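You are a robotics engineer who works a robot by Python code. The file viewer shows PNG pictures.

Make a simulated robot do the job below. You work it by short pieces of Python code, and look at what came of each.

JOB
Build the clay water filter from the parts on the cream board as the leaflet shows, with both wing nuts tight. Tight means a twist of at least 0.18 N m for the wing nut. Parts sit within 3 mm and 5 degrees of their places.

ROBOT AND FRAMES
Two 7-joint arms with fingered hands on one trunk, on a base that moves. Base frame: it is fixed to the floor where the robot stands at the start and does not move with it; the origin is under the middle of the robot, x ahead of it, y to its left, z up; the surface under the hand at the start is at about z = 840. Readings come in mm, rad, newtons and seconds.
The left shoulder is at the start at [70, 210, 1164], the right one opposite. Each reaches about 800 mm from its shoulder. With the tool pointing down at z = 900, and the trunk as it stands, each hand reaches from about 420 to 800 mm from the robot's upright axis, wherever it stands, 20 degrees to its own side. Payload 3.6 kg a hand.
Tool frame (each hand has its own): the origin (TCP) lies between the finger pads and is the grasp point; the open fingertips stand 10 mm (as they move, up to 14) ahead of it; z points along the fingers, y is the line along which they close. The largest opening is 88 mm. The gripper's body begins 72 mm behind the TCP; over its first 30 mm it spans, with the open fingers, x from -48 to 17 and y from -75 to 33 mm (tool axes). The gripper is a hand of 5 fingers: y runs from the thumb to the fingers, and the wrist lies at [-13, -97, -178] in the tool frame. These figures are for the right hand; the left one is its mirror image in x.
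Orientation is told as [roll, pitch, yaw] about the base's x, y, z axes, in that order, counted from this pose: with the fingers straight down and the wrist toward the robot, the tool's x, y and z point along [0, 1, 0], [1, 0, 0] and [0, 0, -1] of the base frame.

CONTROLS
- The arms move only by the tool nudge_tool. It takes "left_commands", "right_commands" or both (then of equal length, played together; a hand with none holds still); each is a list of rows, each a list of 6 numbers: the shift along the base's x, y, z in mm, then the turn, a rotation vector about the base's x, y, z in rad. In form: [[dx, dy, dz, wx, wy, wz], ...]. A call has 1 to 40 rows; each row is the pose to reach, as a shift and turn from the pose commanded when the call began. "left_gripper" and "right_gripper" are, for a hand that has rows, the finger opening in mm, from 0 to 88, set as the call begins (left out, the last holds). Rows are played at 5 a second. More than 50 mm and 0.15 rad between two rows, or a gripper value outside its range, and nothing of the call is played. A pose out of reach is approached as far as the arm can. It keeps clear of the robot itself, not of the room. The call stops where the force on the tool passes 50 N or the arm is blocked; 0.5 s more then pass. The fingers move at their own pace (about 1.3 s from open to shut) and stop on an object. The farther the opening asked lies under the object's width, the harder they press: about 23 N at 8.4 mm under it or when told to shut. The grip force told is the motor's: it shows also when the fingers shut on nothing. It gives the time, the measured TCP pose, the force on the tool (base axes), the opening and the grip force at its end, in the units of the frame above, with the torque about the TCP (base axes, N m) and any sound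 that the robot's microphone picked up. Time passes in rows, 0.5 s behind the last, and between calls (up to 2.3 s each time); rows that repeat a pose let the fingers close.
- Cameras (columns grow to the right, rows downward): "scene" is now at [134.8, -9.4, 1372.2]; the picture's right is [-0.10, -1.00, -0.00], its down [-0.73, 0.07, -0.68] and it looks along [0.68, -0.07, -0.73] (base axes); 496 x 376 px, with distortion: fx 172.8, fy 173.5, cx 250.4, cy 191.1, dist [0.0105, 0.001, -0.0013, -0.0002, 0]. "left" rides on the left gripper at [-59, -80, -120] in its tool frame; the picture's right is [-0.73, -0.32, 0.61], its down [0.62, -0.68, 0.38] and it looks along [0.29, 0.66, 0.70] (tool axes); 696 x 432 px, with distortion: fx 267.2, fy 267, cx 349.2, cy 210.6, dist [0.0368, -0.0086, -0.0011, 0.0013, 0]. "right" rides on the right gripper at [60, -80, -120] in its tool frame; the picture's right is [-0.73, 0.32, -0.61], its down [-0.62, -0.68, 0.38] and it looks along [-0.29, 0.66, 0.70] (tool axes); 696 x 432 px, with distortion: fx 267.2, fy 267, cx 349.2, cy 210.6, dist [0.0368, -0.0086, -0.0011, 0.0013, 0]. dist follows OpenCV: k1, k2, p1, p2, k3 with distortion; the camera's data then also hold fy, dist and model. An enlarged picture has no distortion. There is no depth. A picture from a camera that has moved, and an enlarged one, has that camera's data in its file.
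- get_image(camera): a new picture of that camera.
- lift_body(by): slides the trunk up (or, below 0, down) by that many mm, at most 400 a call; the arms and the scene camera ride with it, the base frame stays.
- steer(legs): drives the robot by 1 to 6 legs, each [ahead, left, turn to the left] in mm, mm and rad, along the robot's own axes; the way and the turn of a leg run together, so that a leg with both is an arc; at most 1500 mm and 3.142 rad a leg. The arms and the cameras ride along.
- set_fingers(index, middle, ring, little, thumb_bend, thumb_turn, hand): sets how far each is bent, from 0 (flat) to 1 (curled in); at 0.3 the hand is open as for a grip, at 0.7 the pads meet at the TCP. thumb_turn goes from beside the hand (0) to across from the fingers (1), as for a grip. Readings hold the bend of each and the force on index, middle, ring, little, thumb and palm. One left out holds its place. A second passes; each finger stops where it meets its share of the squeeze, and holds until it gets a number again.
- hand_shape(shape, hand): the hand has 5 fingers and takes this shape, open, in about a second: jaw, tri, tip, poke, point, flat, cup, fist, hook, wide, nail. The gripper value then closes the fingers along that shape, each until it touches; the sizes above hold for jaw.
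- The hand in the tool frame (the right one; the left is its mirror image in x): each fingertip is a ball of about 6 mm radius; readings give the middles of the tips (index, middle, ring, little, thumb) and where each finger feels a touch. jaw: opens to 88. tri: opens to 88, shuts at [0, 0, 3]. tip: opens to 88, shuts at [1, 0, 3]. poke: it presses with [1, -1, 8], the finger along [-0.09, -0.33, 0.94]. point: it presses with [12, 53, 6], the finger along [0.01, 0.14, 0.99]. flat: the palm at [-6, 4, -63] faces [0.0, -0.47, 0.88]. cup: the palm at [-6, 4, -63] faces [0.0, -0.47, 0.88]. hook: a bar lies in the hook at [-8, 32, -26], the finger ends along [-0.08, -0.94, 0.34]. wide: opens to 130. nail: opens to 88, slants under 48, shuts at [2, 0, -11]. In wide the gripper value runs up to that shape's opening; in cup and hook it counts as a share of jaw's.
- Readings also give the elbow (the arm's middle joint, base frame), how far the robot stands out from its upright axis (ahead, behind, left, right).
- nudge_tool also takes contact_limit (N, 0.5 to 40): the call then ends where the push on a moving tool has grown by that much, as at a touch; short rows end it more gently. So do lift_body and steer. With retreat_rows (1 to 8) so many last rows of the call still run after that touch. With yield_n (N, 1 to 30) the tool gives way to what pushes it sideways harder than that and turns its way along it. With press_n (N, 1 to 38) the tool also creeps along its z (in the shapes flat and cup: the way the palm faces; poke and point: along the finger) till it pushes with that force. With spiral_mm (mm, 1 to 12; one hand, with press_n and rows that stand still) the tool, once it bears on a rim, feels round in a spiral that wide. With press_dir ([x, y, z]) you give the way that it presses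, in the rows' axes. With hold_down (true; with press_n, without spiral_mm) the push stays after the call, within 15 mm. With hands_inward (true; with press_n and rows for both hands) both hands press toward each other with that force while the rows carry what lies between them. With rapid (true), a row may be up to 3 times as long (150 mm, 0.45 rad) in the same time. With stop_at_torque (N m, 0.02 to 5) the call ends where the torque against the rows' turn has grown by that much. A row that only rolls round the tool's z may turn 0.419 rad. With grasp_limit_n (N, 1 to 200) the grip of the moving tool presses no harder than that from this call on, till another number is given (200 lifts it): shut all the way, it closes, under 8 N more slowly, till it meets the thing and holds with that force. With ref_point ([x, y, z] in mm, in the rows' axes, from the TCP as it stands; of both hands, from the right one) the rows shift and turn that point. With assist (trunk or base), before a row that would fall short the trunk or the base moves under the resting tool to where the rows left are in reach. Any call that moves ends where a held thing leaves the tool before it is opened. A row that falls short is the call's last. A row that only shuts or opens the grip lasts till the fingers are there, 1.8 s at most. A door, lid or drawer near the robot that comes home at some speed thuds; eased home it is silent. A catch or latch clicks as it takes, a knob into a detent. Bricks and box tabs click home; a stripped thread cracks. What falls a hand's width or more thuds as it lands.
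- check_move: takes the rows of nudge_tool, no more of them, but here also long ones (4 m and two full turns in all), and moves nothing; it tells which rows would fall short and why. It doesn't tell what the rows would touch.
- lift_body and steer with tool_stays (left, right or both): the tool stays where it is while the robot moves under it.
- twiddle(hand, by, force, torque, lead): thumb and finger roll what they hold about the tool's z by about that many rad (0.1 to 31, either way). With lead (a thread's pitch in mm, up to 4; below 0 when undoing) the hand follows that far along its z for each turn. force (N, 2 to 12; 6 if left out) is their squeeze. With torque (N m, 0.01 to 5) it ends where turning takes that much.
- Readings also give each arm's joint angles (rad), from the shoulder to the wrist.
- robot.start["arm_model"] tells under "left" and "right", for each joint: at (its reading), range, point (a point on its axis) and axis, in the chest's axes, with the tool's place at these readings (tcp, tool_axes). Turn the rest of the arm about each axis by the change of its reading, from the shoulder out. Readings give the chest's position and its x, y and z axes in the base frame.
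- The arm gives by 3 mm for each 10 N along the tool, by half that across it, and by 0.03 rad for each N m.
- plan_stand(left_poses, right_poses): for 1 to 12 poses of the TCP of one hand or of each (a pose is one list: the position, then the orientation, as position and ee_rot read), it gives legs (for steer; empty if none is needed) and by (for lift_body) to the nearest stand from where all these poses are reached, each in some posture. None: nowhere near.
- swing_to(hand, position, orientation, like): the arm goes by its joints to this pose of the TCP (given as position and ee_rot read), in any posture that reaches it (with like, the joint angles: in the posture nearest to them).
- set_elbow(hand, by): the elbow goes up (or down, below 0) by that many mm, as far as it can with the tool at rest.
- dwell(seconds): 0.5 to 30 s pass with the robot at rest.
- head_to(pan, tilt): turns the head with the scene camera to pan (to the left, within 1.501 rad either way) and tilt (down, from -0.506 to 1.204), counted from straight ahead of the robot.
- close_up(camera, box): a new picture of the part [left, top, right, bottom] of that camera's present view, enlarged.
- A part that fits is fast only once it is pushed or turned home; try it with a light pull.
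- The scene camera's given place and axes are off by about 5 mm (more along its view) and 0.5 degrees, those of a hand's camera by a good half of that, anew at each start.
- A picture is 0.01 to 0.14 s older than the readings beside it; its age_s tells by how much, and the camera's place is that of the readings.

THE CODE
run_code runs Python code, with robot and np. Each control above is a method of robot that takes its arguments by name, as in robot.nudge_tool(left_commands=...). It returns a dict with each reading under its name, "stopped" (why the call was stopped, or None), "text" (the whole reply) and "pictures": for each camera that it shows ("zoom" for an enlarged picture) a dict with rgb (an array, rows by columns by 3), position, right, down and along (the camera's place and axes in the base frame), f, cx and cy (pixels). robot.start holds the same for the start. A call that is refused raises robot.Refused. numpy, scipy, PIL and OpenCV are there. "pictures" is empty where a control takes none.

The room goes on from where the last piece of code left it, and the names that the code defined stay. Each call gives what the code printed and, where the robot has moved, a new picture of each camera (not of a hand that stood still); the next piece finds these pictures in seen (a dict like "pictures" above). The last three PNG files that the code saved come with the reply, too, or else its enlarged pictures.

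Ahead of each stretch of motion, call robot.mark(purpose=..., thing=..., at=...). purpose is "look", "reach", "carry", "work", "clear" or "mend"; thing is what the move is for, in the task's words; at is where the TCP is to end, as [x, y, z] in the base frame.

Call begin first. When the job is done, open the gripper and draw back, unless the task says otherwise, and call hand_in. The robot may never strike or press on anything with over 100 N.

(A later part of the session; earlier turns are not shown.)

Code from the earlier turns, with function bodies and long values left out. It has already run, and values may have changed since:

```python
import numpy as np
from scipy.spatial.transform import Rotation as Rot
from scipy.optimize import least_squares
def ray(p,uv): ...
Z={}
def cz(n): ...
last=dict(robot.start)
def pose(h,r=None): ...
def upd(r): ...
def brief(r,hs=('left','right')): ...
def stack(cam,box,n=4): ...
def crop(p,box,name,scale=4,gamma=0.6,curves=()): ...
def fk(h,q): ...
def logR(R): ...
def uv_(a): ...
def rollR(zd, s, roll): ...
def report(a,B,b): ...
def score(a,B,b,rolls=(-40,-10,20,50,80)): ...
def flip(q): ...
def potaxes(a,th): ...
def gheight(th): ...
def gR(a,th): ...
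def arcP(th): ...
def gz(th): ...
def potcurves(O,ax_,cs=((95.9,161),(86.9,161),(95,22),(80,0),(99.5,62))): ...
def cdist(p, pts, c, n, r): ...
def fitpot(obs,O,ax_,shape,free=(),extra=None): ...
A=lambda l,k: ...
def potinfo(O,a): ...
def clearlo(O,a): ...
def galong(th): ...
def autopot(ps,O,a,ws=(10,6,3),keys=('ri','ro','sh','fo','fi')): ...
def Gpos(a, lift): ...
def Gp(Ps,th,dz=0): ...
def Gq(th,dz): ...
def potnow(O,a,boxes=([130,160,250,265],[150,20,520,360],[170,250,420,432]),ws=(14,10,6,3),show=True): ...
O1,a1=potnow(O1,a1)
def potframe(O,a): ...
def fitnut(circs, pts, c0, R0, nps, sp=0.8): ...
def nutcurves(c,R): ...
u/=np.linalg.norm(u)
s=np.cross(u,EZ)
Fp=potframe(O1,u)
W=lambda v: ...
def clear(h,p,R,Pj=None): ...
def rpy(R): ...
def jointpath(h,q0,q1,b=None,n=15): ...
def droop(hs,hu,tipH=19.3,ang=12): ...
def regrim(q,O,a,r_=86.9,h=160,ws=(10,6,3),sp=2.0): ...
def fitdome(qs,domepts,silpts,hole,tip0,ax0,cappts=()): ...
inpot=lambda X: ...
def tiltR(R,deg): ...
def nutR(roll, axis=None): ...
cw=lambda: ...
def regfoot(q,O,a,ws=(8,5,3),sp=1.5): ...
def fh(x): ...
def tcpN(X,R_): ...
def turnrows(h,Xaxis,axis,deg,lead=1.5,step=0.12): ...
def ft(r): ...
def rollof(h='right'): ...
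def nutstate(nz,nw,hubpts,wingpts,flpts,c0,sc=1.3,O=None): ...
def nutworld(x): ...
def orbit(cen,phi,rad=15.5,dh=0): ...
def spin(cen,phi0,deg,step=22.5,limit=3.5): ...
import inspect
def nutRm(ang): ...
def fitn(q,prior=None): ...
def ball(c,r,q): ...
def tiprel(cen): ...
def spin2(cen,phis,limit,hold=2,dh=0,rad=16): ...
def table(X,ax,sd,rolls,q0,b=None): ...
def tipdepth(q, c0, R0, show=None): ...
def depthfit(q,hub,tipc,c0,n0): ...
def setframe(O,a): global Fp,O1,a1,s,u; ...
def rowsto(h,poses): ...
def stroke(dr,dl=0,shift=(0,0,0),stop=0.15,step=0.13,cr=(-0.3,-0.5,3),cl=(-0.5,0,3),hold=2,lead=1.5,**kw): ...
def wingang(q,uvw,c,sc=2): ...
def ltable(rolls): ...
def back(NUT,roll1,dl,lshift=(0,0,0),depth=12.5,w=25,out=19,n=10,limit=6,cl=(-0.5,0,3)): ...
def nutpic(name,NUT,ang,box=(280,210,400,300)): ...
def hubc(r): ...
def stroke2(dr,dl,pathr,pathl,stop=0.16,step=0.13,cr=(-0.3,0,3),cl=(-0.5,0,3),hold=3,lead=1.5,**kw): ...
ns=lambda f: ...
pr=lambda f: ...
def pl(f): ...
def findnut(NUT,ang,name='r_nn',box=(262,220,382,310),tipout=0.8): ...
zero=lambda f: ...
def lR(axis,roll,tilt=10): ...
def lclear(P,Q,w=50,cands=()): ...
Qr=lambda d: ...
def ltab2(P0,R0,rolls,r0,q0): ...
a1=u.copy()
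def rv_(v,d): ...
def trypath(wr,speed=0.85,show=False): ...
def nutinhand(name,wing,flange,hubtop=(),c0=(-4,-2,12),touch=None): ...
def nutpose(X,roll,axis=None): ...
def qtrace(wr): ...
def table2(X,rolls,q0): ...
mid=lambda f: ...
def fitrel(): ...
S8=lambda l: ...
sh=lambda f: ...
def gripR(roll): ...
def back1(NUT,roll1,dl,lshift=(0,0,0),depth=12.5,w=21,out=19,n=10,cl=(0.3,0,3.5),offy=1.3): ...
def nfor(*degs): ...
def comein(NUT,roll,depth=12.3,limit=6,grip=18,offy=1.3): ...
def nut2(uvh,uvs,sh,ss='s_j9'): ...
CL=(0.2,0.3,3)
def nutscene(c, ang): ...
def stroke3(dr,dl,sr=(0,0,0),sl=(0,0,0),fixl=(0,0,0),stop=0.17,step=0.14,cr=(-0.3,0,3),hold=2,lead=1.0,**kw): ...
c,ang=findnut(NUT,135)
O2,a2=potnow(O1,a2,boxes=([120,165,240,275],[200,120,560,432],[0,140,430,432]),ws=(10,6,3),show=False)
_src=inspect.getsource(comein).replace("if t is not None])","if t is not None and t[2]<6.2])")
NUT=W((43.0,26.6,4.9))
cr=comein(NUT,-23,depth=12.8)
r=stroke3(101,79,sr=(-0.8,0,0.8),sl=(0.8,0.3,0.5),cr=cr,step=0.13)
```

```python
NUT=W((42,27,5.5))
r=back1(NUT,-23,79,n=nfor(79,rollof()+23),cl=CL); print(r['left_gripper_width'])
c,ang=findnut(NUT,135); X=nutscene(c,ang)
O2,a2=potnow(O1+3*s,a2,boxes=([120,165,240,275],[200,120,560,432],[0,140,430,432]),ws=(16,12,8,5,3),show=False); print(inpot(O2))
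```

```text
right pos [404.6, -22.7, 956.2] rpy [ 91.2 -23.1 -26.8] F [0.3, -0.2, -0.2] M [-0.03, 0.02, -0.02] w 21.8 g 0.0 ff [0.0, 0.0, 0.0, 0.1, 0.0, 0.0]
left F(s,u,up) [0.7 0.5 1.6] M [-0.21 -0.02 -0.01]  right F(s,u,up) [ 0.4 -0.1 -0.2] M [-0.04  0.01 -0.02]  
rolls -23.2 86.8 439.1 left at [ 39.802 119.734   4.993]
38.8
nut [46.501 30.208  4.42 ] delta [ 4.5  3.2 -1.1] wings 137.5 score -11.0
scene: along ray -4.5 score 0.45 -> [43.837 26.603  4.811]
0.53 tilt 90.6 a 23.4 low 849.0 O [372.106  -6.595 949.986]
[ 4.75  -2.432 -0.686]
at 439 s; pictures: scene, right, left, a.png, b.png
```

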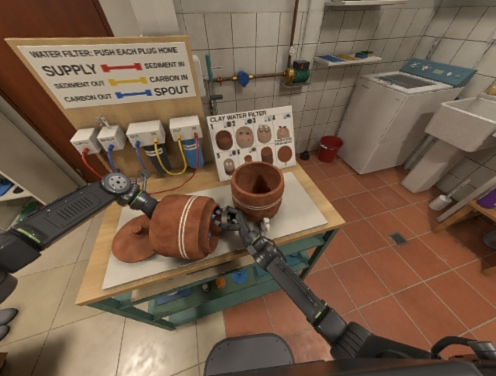

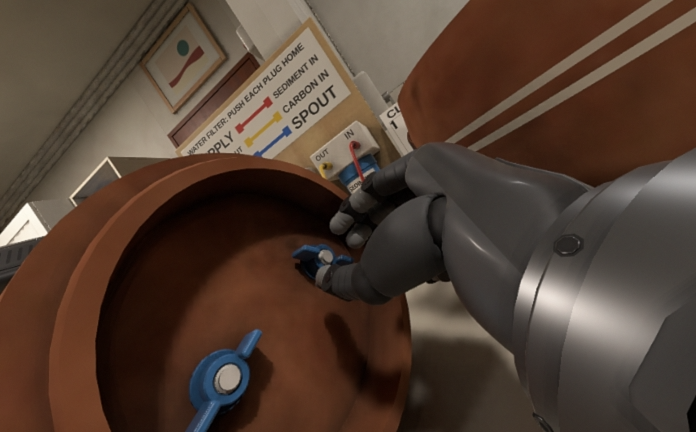

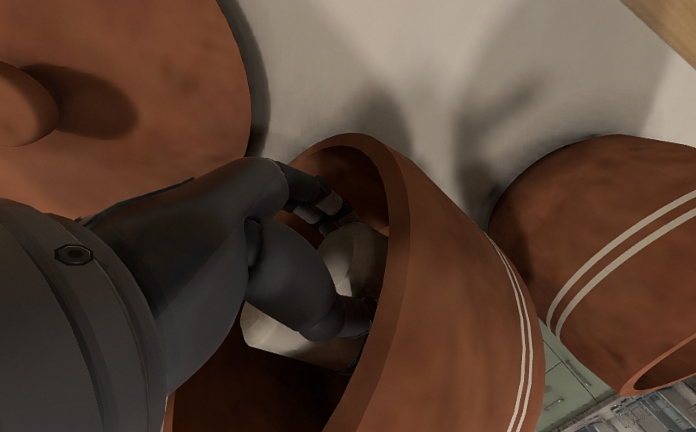

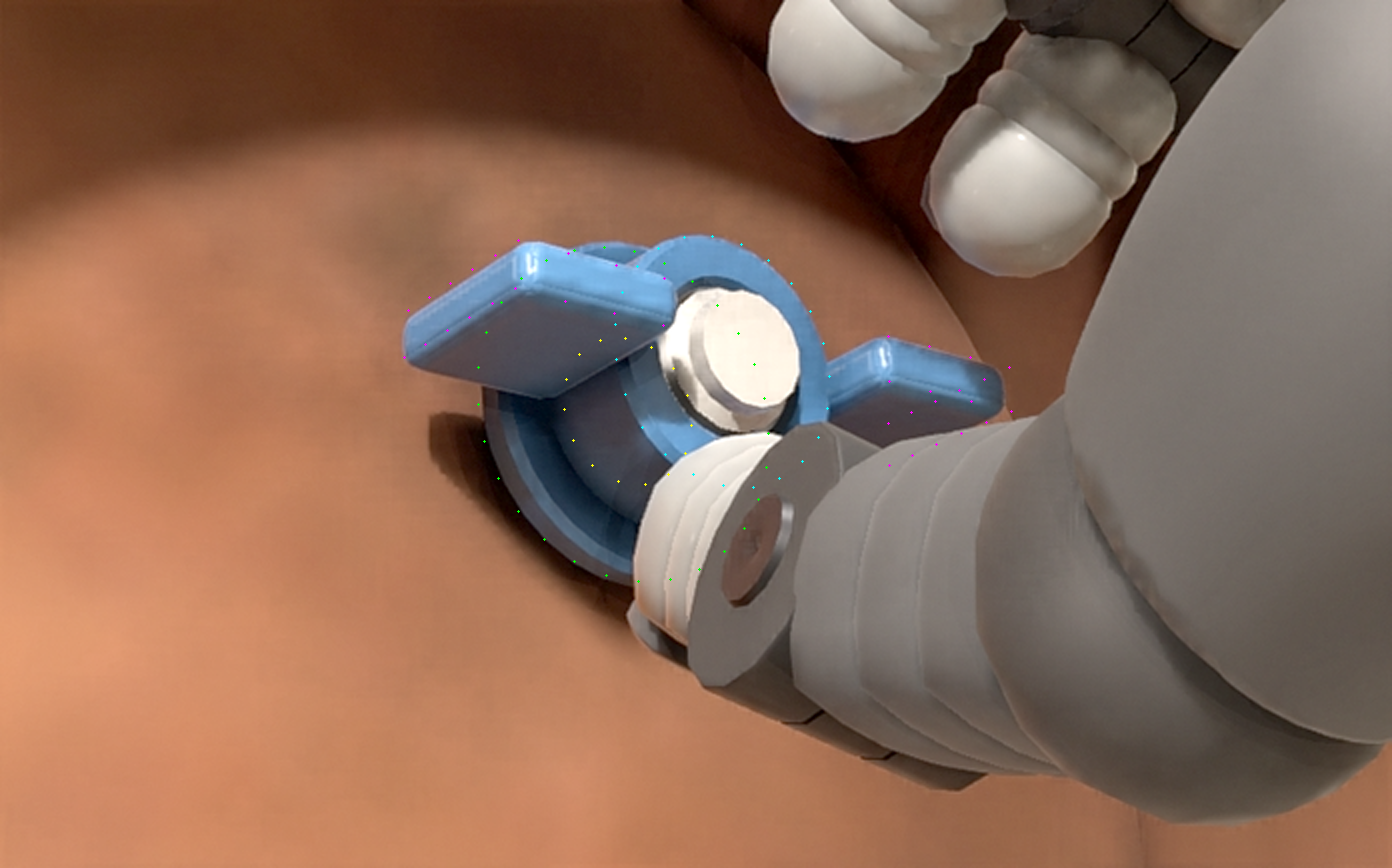

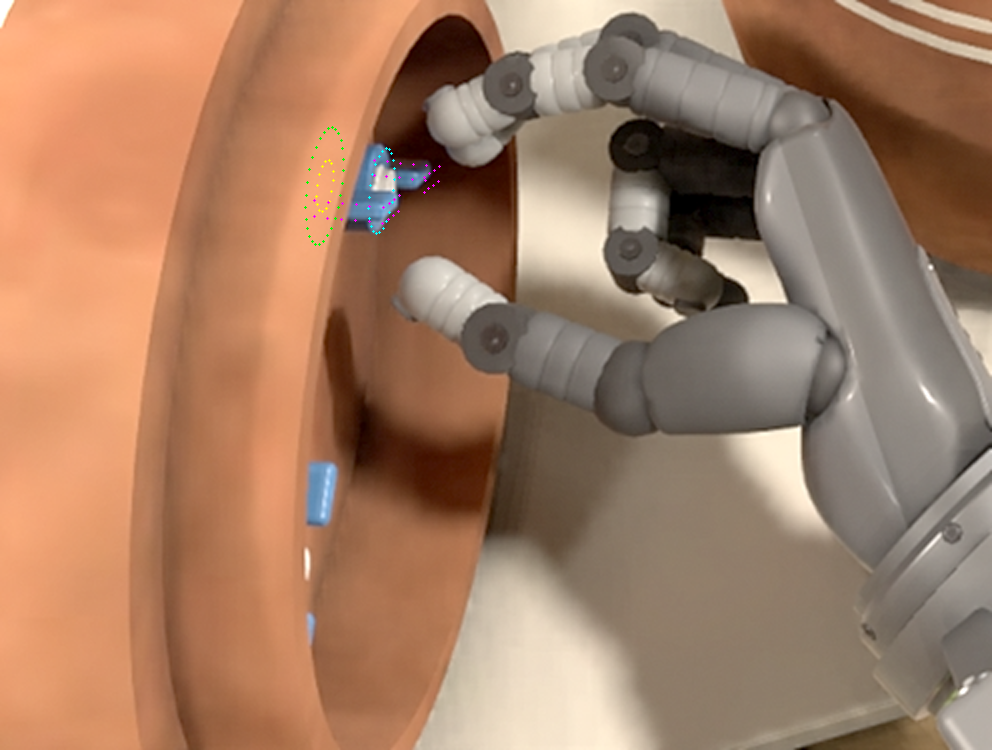

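```python
NUT=W((43.8,27.0,4.9)); setframe(O2,Rot.from_rotvec([0,0,np.radians(0.8)]).apply(a2)); print(inpot(NUT),inpot(pose('left')[0]))
cr=comein(NUT,-23,depth=12.8,grip=23)
r=stroke3(100,0,cr=cr,step=0.08,stop=0.18,hold=3)
```

```text
[39.725 28.515  5.586] [ 38.223 124.202   6.514]
right pos [414.3, -6.2, 955.7] rpy [ 91.  -23.1 -26. ] F [-0.7, -0.1, 0.0] M [0.04, 0.0, -0.02] w 10.2 g 23.1 ff [7.5, 13.5, 0.0, 0.0, 19.4, 0.0]
  | right_touch: [[5.8, 6.7, 1.3], [-7.7, 7.9, 3.7], -, -, [-0.1, -6.0, 2.2]]
left F(s,u,up) [ 1.2  2.5 -0.1] M [-0.21  0.03  0.05]  right F(s,u,up) [-0.6 -0.4  0. ] M [ 0.04  0.02 -0.02]  
hub in tool [-1.5  2.2]
left pos [455.2, 93.4, 956.9] rpy [-15.4  79.4  48.9] F [1.1, 1.0, 0.5] M [-0.14, 0.02, 0.03] w 39.0 g 22.8 ff [10.5, 12.3, 0.1, 0.0, 22.6, 0.0]
right pos [417.1, -5.6, 957.5] rpy [ 76.1  76.5 -36.5] F [-3.3, 2.5, -1.2] M [0.0, 0.06, 0.1] w 9.7 g 23.4 ff [11.6, 33.1, 0.0, 0.0, 17.4, 0.0]
  | left_touch: [[-6.2, 23.5, 2.3], [7.1, 26.1, 1.6], -, -, [0.5, -26.5, 2.8]] / right_touch: [[5.4, 9.4, 2.4], [-6.1, 5.4, 6.6], -, -, [5.8, -6.4, 1.3]]
left F(s,u,up) [0.6 1.3 0.5] M [-0.14 -0.04  0.03]  right F(s,u,up) [-4.   1.  -1.2] M [-0.02  0.06  0.1 ]  
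rolls 76.9 86.6 [41.161 18.2    7.514] [ 38.315 124.24    6.914]
at 448 s; pictures: scene, right
```

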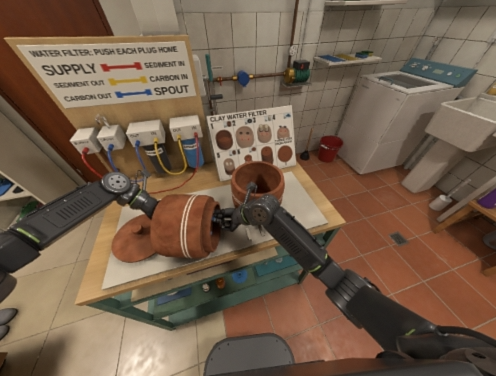

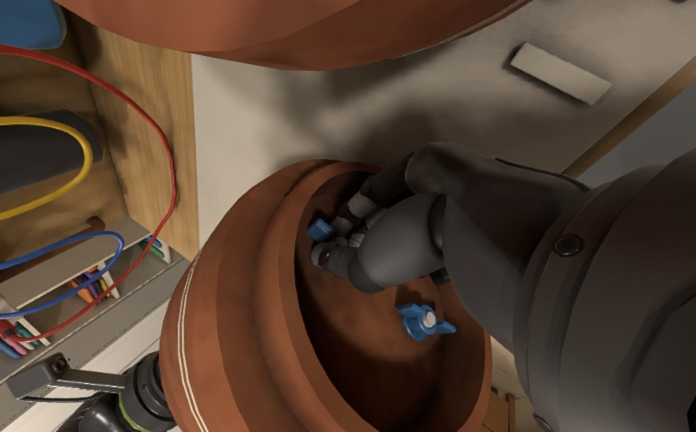

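```python
Z['r_j9']=stack('right',(280,200,400,290),3); crop(cz('r_j9'),(0,0,696,434),'a.png',scale=2,gamma=0.6)
Z['s_j9']=stack('scene',(190,205,250,250),4); crop(cz('s_j9'),(0,0,496,376),'b.png',scale=2,gamma=0.7); print(last['right_fingertips'])
```

```text
[[6.0, 12.4, 2.8], [-8.0, 7.9, 1.1], [-20.6, -2.1, -55.2], [-30.5, -5.1, -59.1], [8.4, -9.6, 1.1]]
at 448 s; pictures: a.png, b.png
```

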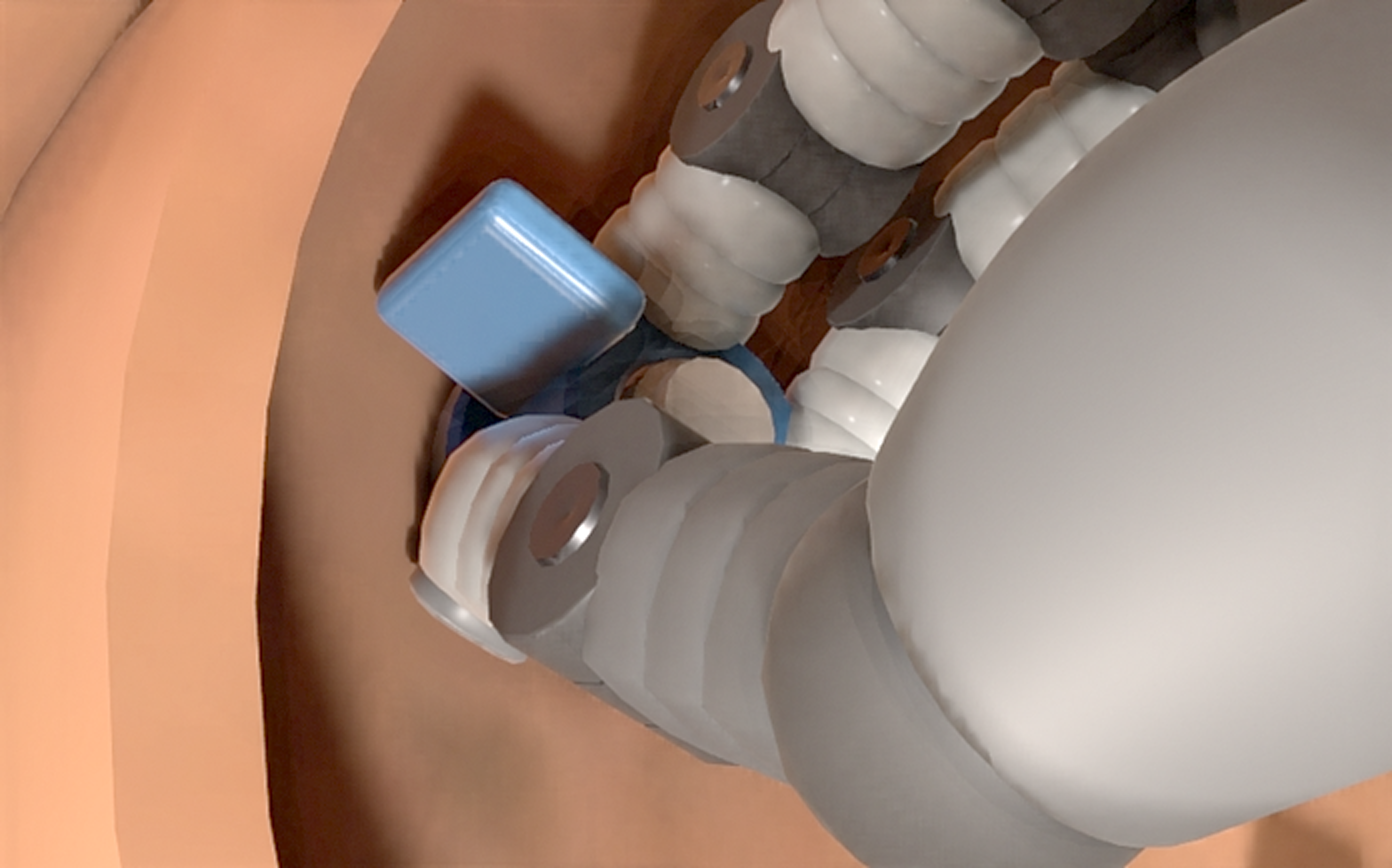

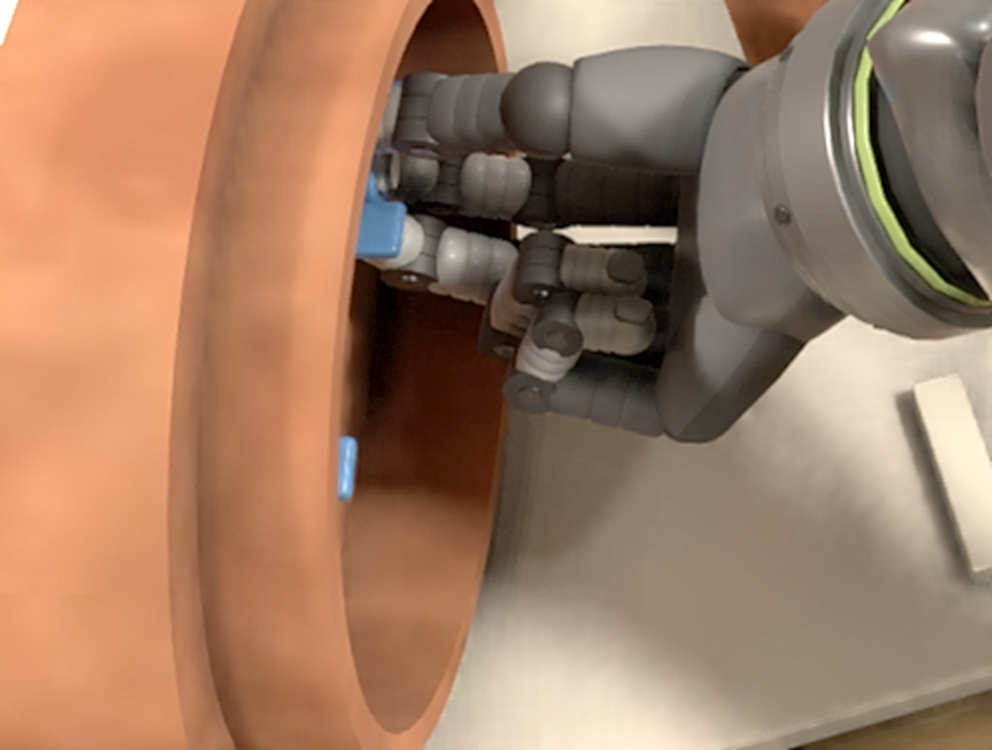

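```python
O2,a2=potnow(O1+4*s,Rot.from_rotvec([0,0,np.radians(2)]).apply(a1),boxes=([120,165,240,275],[200,120,560,432],[150,140,500,432]),ws=(16,12,8,5,3)); print(inpot(O2),a2@Fp)
P,R=pose('right'); Xn=P+R@np.array([0.3,0,12.5]); Pl,Rl=pose('left'); Cg=Pl+Rl@np.array(CL); print(inpot(Xn),inpot(Cg),((Cg-Xn)/np.linalg.norm(Cg-Xn))@Fp)
```

```text
0.49 tilt 90.1 a 19.8 low 849.2 O [378.091 -10.268 949.02 ]
[ 6.937 -1.093 -0.965] [-0.049  0.999 -0.002]
[41.534 30.682  6.88 ] [ 37.986 121.356   6.075] [-0.039  0.999 -0.009]
at 448 s; pictures: a.png, b.png, c.png
```

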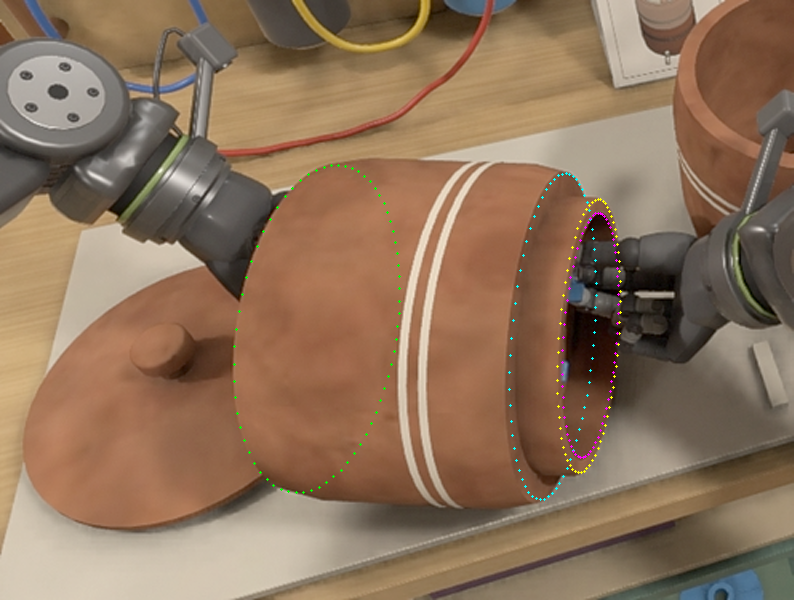

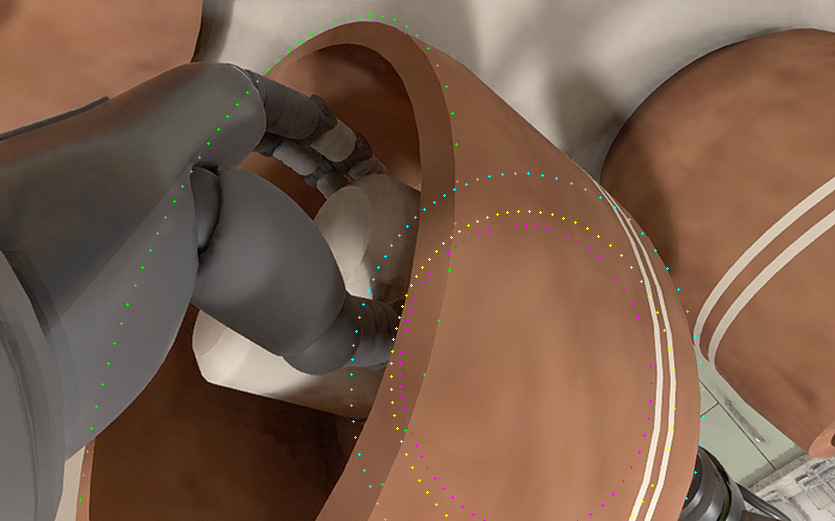

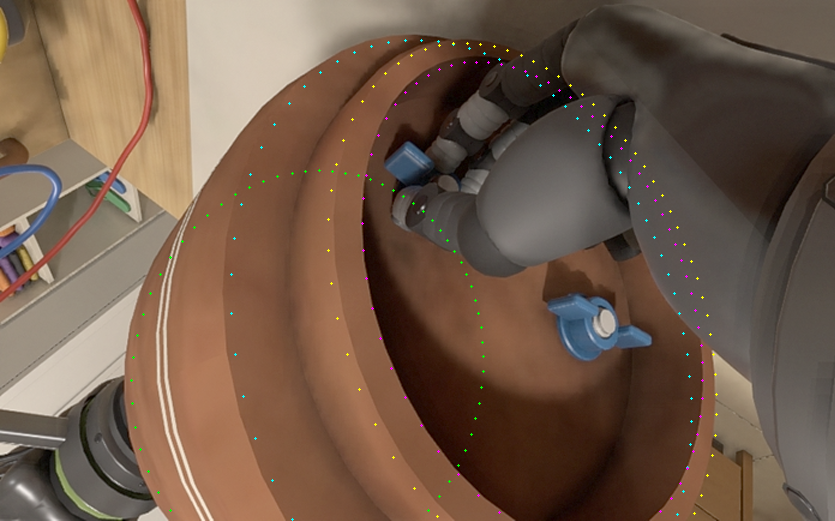

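```python
setframe(O2,Rot.from_rotvec([0,0,np.radians(-0.3)]).apply(a2))
r=stroke3(0.5,80,sr=(-1.2,0,0),sl=(0,0,0.5),cr=(0.3,0,3),step=0.09,stop=0.17,hold=3)
```

```text
left pos [452.5, 93.8, 956.6] rpy [-82.8   6.1 -10.3] F [-2.1, 3.4, 1.9] M [-0.06, 0.07, -0.3] w 38.9 g 22.7 ff [8.4, 13.2, 0.0, 0.0, 24.2, 0.1]
right pos [417.2, -7.5, 958.1] rpy [ 74.7  76.9 -38.2] F [1.6, -1.3, 1.9] M [-0.09, 0.0, 0.05] w 9.7 g 22.9 ff [15.2, 32.0, 0.0, 0.0, 19.9, 0.0]
  | left_touch: [[-6.8, 23.9, 2.2], [6.8, 26.8, 2.2], -, -, [0.7, -25.8, 2.9]] / right_touch: [[3.8, 6.5, 2.4], [-7.3, 7.7, 8.0], -, -, [-0.8, -7.0, 2.2]]
left F(s,u,up) [-3.1  2.5  1.9] M [-0.08  0.05 -0.3 ]  right F(s,u,up) [ 1.9 -0.7  1.9] M [-0.08 -0.03  0.05]  
rolls 77.5 6.2 [35.78  16.029  9.08 ] [ 34.149 123.291   7.58 ]
at 453 s; pictures: scene, left
```

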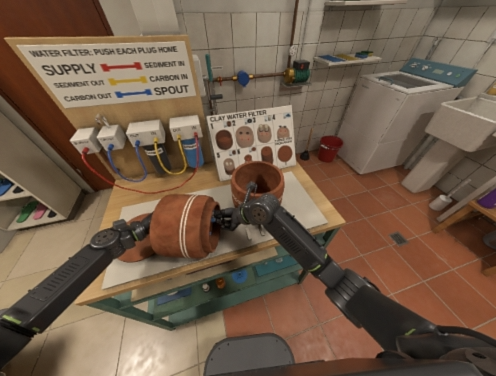

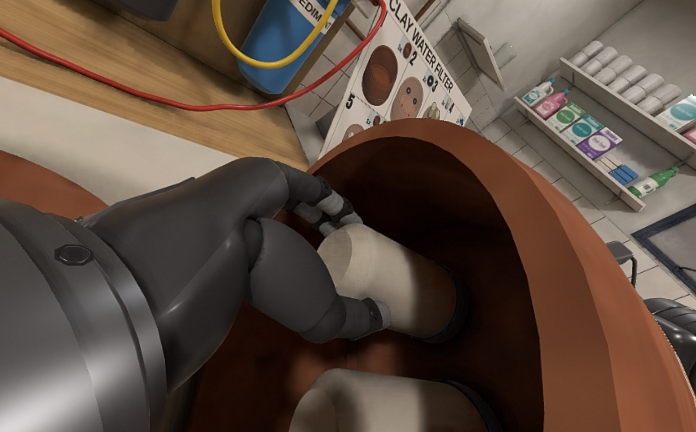

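```python
P,R=pose('right'); NUT=P+R@np.array([-1,1,12.6]); print(inpot(NUT))
r=back1(NUT,-23,80,n=nfor(80,rollof()+23),cl=CL); print(r['left_gripper_width'])
c,ang=findnut(NUT,135); X=nutscene(c,ang)
O2,a2=potnow(O1,a1,boxes=([120,165,240,275],[200,120,560,432],[0,140,430,432]),ws=(16,12,8,5,3),show=False); print(inpot(O2))
```

```text
[35.729 28.558  7.134]
right pos [410.5, -21.4, 954.8] rpy [ 91.1 -22.9 -23.1] F [0.6, -0.1, -0.3] M [-0.01, 0.04, 0.02] w 22.5 g 0.1 ff [0.0, 0.1, 0.0, 0.1, 0.1, 0.1]
left F(s,u,up) [ 1.7 -0.2  0.5] M [-0.18 -0.04 -0.01]  right F(s,u,up) [ 0.6  0.1 -0.3] M [-0.02  0.03  0.02]  
rolls -22.9 86.0 456.8 left at [ 36.405 120.565   6.645]
38.6
nut [39.402 30.09   5.725] delta [ 3.7  1.5 -1.4] wings 133.1 score -12.7
scene: along ray -3.5 score 0.32 -> [37.295 27.313  6.03 ]
0.55 tilt 90.8 a 20.0 low 848.7 O [375.35  -10.36  950.177]
[-2.543 -1.027  1.157]
at 457 s; pictures: scene, right, left, a.png, b.png
```

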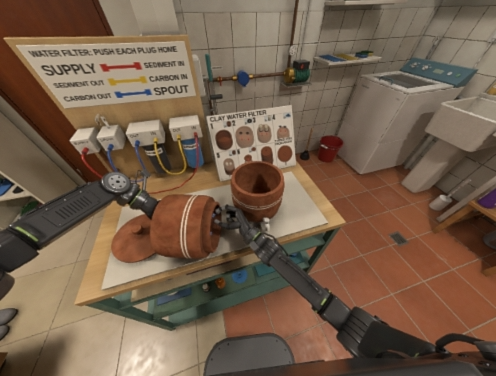

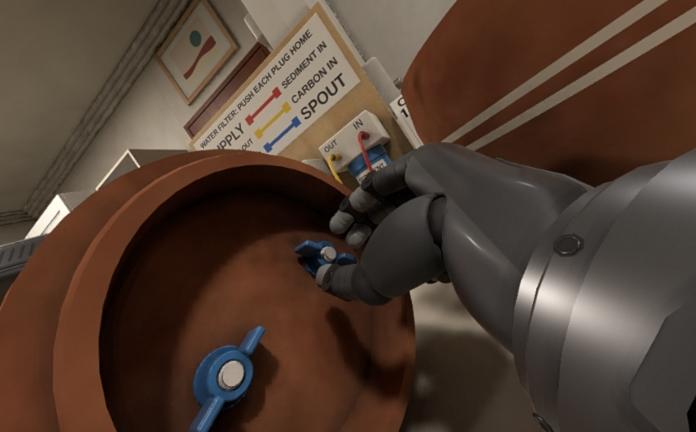

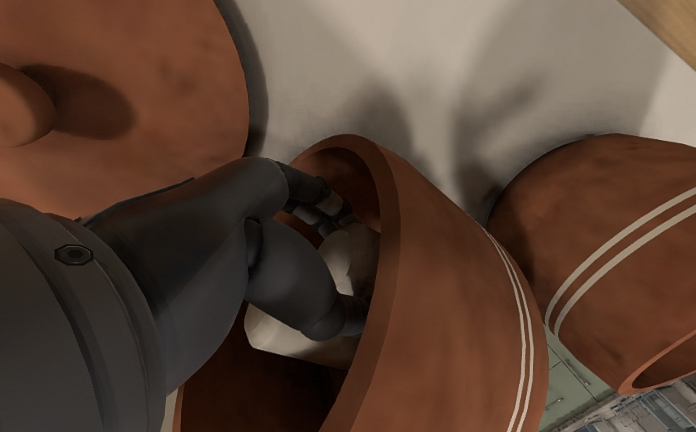

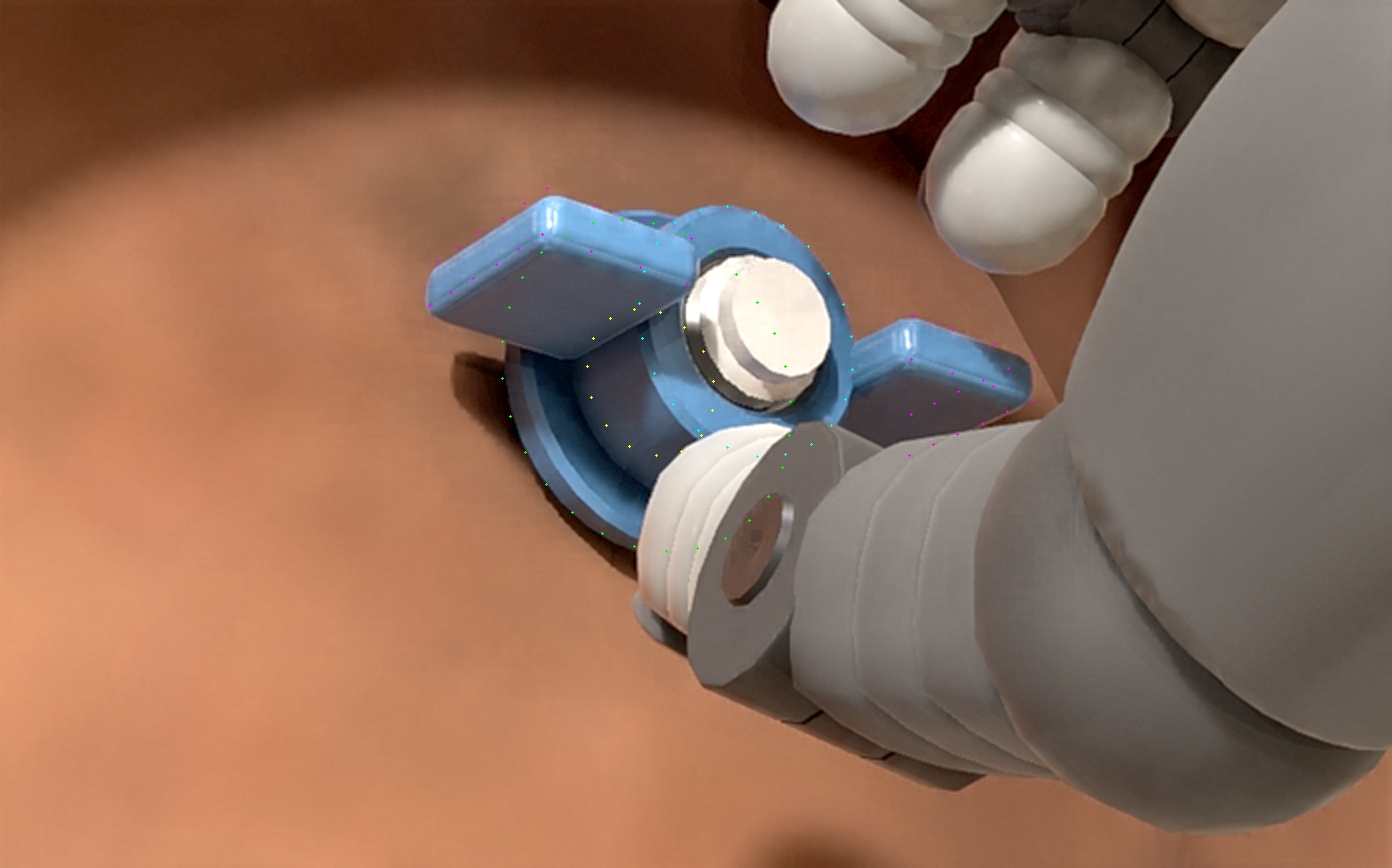

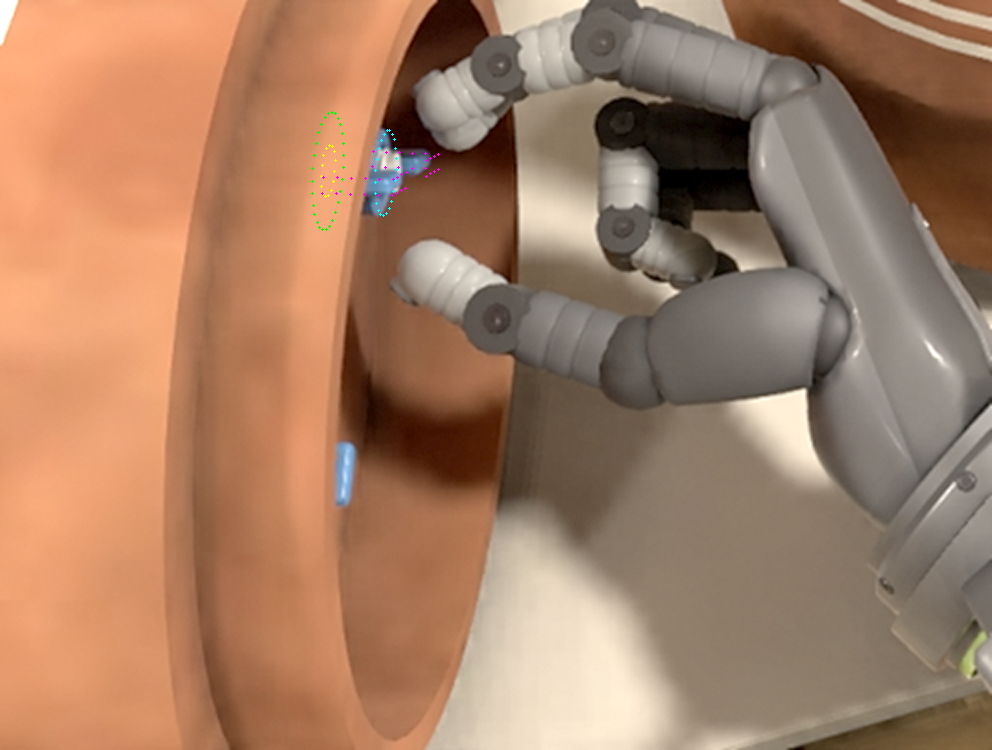

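```python
NUT=W((37.4,27.8,6.0))
for ro in (60,65,70,75): print(ro,np.round(clear('right',NUT-12.8*u,gripR(ro))))
cr=comein(NUT,-23,depth=12.8,grip=19)
r=stroke3(93,0,cr=cr,step=0.08,stop=0.17,hold=3)
```

```text
60 [28. 62. 80.]
65 [29. 63. 81.]
70 [26. 65. 82.]
75 [23. 66. 82.]
right pos [417.5, -8.7, 955.8] rpy [ 91.2 -22.7 -23. ] F [-2.5, 2.4, 2.8] M [0.0, -0.08, 0.03] w 7.8 g 18.9 ff [8.6, 7.6, 0.1, 0.0, 16.7, 0.1]
  | right_touch: [[5.2, 6.7, 3.5], [-6.6, 5.7, 3.2], -, -, [0.4, -8.3, 2.9]]
left F(s,u,up) [ 0.1  1.7 -0.5] M [-0.11 -0.01  0.01]  right F(s,u,up) [-3.2  1.4  2.8] M [ 0.03 -0.08  0.03]  
hub in tool [-0.2  0. ]
left pos [456.4, 92.5, 957.7] rpy [-16.3  79.2  48.1] F [1.7, 0.6, 0.8] M [-0.09, 0.0, 0.05] w 38.6 g 23.1 ff [10.7, 13.0, 0.1, 0.0, 22.8, 0.0]
right pos [418.1, -9.3, 955.0] rpy [ 81.2  69.8 -29.4] F [-1.1, 0.7, -0.3] M [-0.08, 0.05, 0.06] w 7.5 g 18.6 ff [10.4, 14.1, 0.1, 0.0, 15.0, 0.0]
  | left_touch: [[-5.3, 24.4, 2.6], [7.6, 25.9, 1.7], -, -, [0.9, -26.0, 2.8]] / right_touch: [[5.1, 7.6, 4.0], [-4.3, 7.1, 8.1], -, -, [0.2, -8.8, 3.3]]
left F(s,u,up) [1.4 1.1 0.8] M [-0.08 -0.03  0.05]  right F(s,u,up) [-1.3  0.3 -0.3] M [-0.09  0.02  0.06]  
rolls 70.0 86.0 [37.243 14.648  5.98 ] [ 38.258 123.409   8.68 ]
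at 466 s; pictures: scene, right
```

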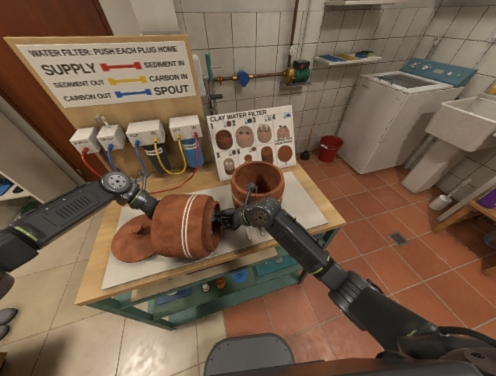

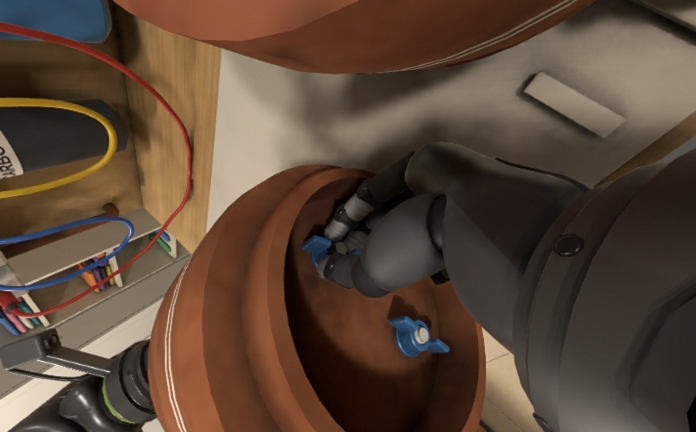

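```python
r=stroke3(7,80,cr=cr,step=0.09,stop=0.17,hold=3)
Z['r_j9']=stack('right',(280,200,400,290),3); crop(cz('r_j9'),(0,0,696,434),'a.png',scale=2,gamma=0.6)
Z['l_j9']=stack('left',(380,240,520,400),4); crop(cz('l_j9'),(0,0,696,434),'b.png',scale=2,gamma=0.45)
```

```text
STOPPED: stopped in row 16 (left hand): the torque grew by the amount asked; the commanded pose is now the measured one
left pos [453.4, 95.6, 958.8] rpy [-81.4  14.  -10.1] F [-1.2, 1.4, 3.7] M [-0.03, 0.12, -0.14] w 38.2 g 22.9 ff [9.2, 12.3, 0.0, 0.0, 23.1, 0.0]
right pos [419.2, -11.9, 957.0] rpy [ 78.5  76.1 -31.9] F [1.1, 0.5, 0.5] M [0.01, -0.04, -0.03] w 6.2 g 18.3 ff [5.2, 8.0, 0.0, 0.0, 14.9, 0.0]
  | left_touch: [[-5.8, 22.9, 3.0], [7.5, 26.2, 1.8], -, -, [0.6, -26.5, 3.7]] / right_touch: [[3.2, 4.3, 8.1], [-7.1, 7.8, 8.1], -, -, [-4.2, -8.9, 7.8]]
left F(s,u,up) [-1.6  0.9  3.7] M [-0.07  0.1  -0.14]  right F(s,u,up) [0.9 0.8 0.5] M [ 0.02 -0.03 -0.03]  
rolls 76.4 14.2 [39.169 12.584  7.98 ] [ 34.376 125.291   9.78 ]
at 470 s; pictures: scene, right, left, a.png, b.png
```

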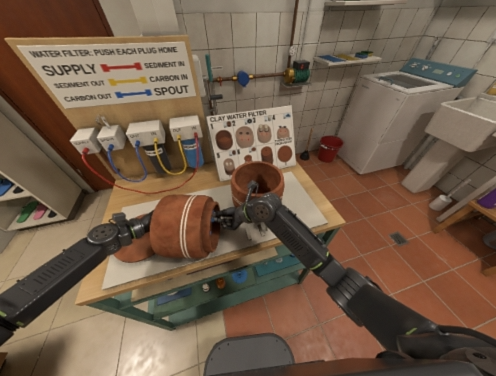

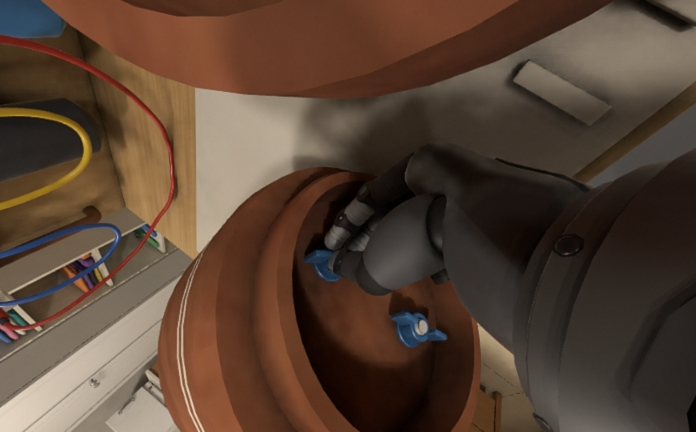

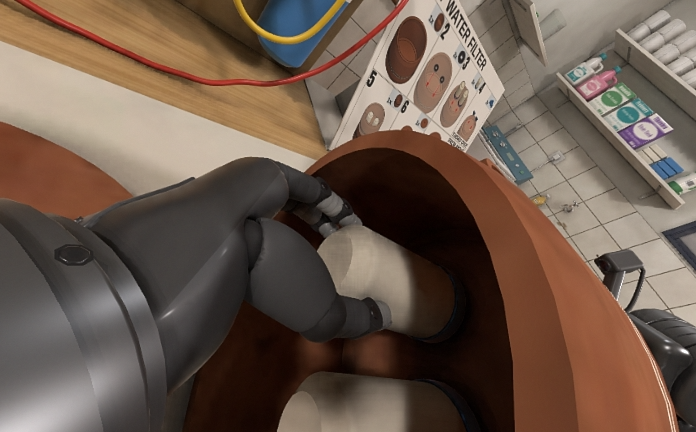

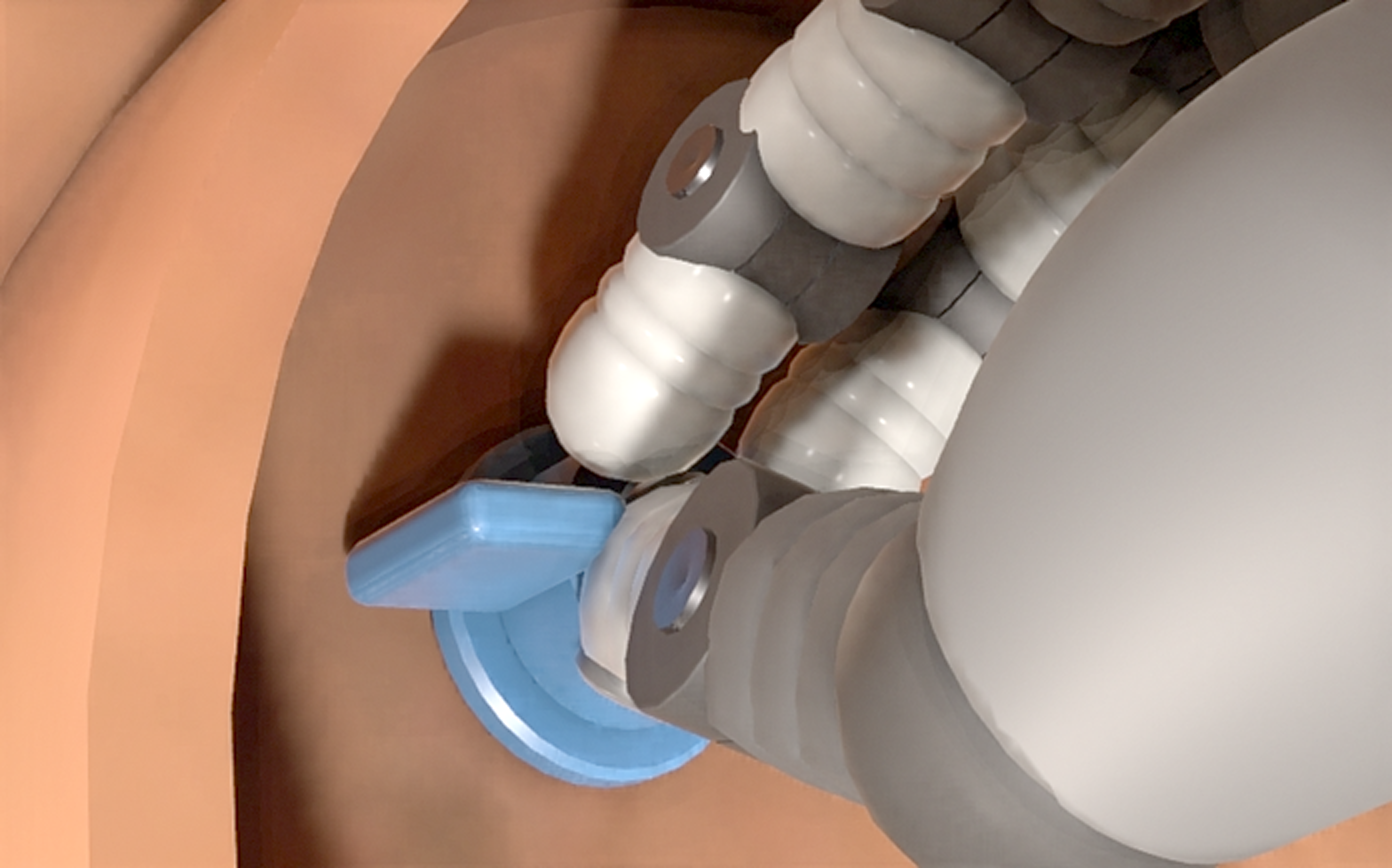

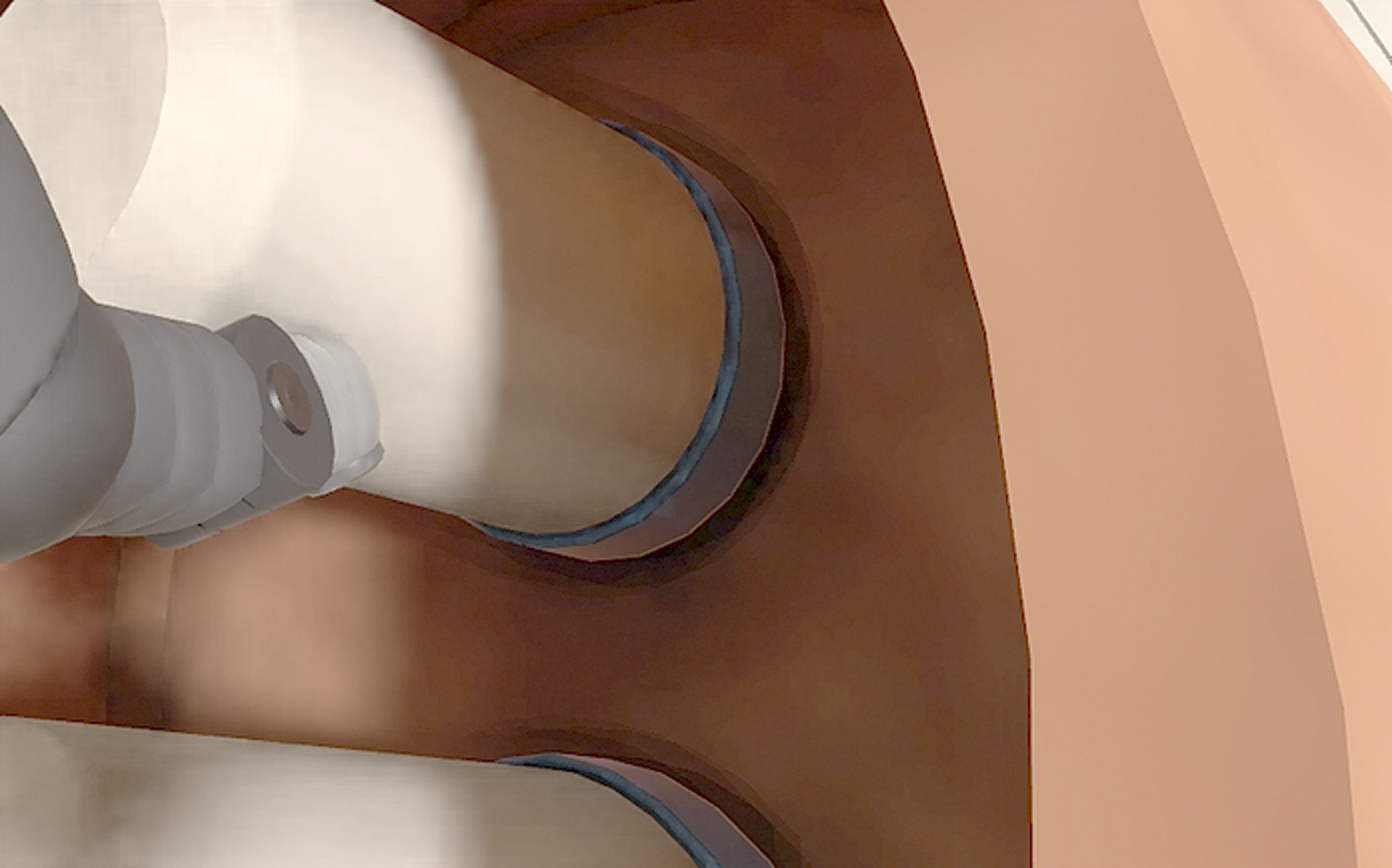

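```python
O2,a2=potnow(O1,a1,boxes=([120,165,240,275],[200,120,560,432],[150,140,500,432]),ws=(16,12,8,5,3),show=False); print(inpot(O2),a2@Fp)
qh=cz('r_j9'); t=regfoot(cz('r_t'),O2,a2); print('t',t@Fp)
flg=A([(432,612),(445,665),(490,730),(550,772),(615,786),(680,765),(705,743)],2)
def fitfloor(qh,flg,wings,hf=None):
    def f(x):
        c=W(x[:3]); Rn=nutRm(x[3]); res=[cdist(qh,flg,c-0.4*u,u,11.9)/0.2]
        for uv,X in wings:
            o,d=ray(qh,np.array(uv)/2); res.append(np.cross(d,c+Rn@np.array(X)-o)/0.4)
        if hf is not None: res.append([((c+t-O2)@a2-hf)/0.3])
        return np.concatenate(res)
    r=least_squares(f,[37,29,6,50]); P,R=pose('right'); print(r.x.round(1),'tool',(R.T@(W(r.x[:3])-P)).round(1),np.sqrt(np.mean(r.fun**2)).round(2)); return W(r.x[:3]),r.x[3]
wg=[((478,507),(19,0,17.6)),((360,578),(19,0,4.9)),((607,510),(8.6,0,17.6))]
fitfloor(qh,flg,wg); c,ang=fitfloor(qh,flg,wg,29.6)
print('left',inpot(pose('left')[0]+pose('left')[1]@np.array(CL)))
```

```text
0.64 tilt 90.4 a 20.0 low 850.1 O [377.138  -8.713 950.632]
[-1.429  1.133  1.612] [-0.001  1.    -0.008]
t [-1.623  2.217  1.647]
[37.2 24.2  9.  49. ] tool [-1.7 -2.  11.5] 1.22
[35.7 28.5  6.  47.1] tool [-3.8  0.3 16. ] 1.28
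left [ 35.018 122.423   9.078]
at 470 s; pictures: 979_zoom.png, 980_zoom.png, 981_zoom.png
```

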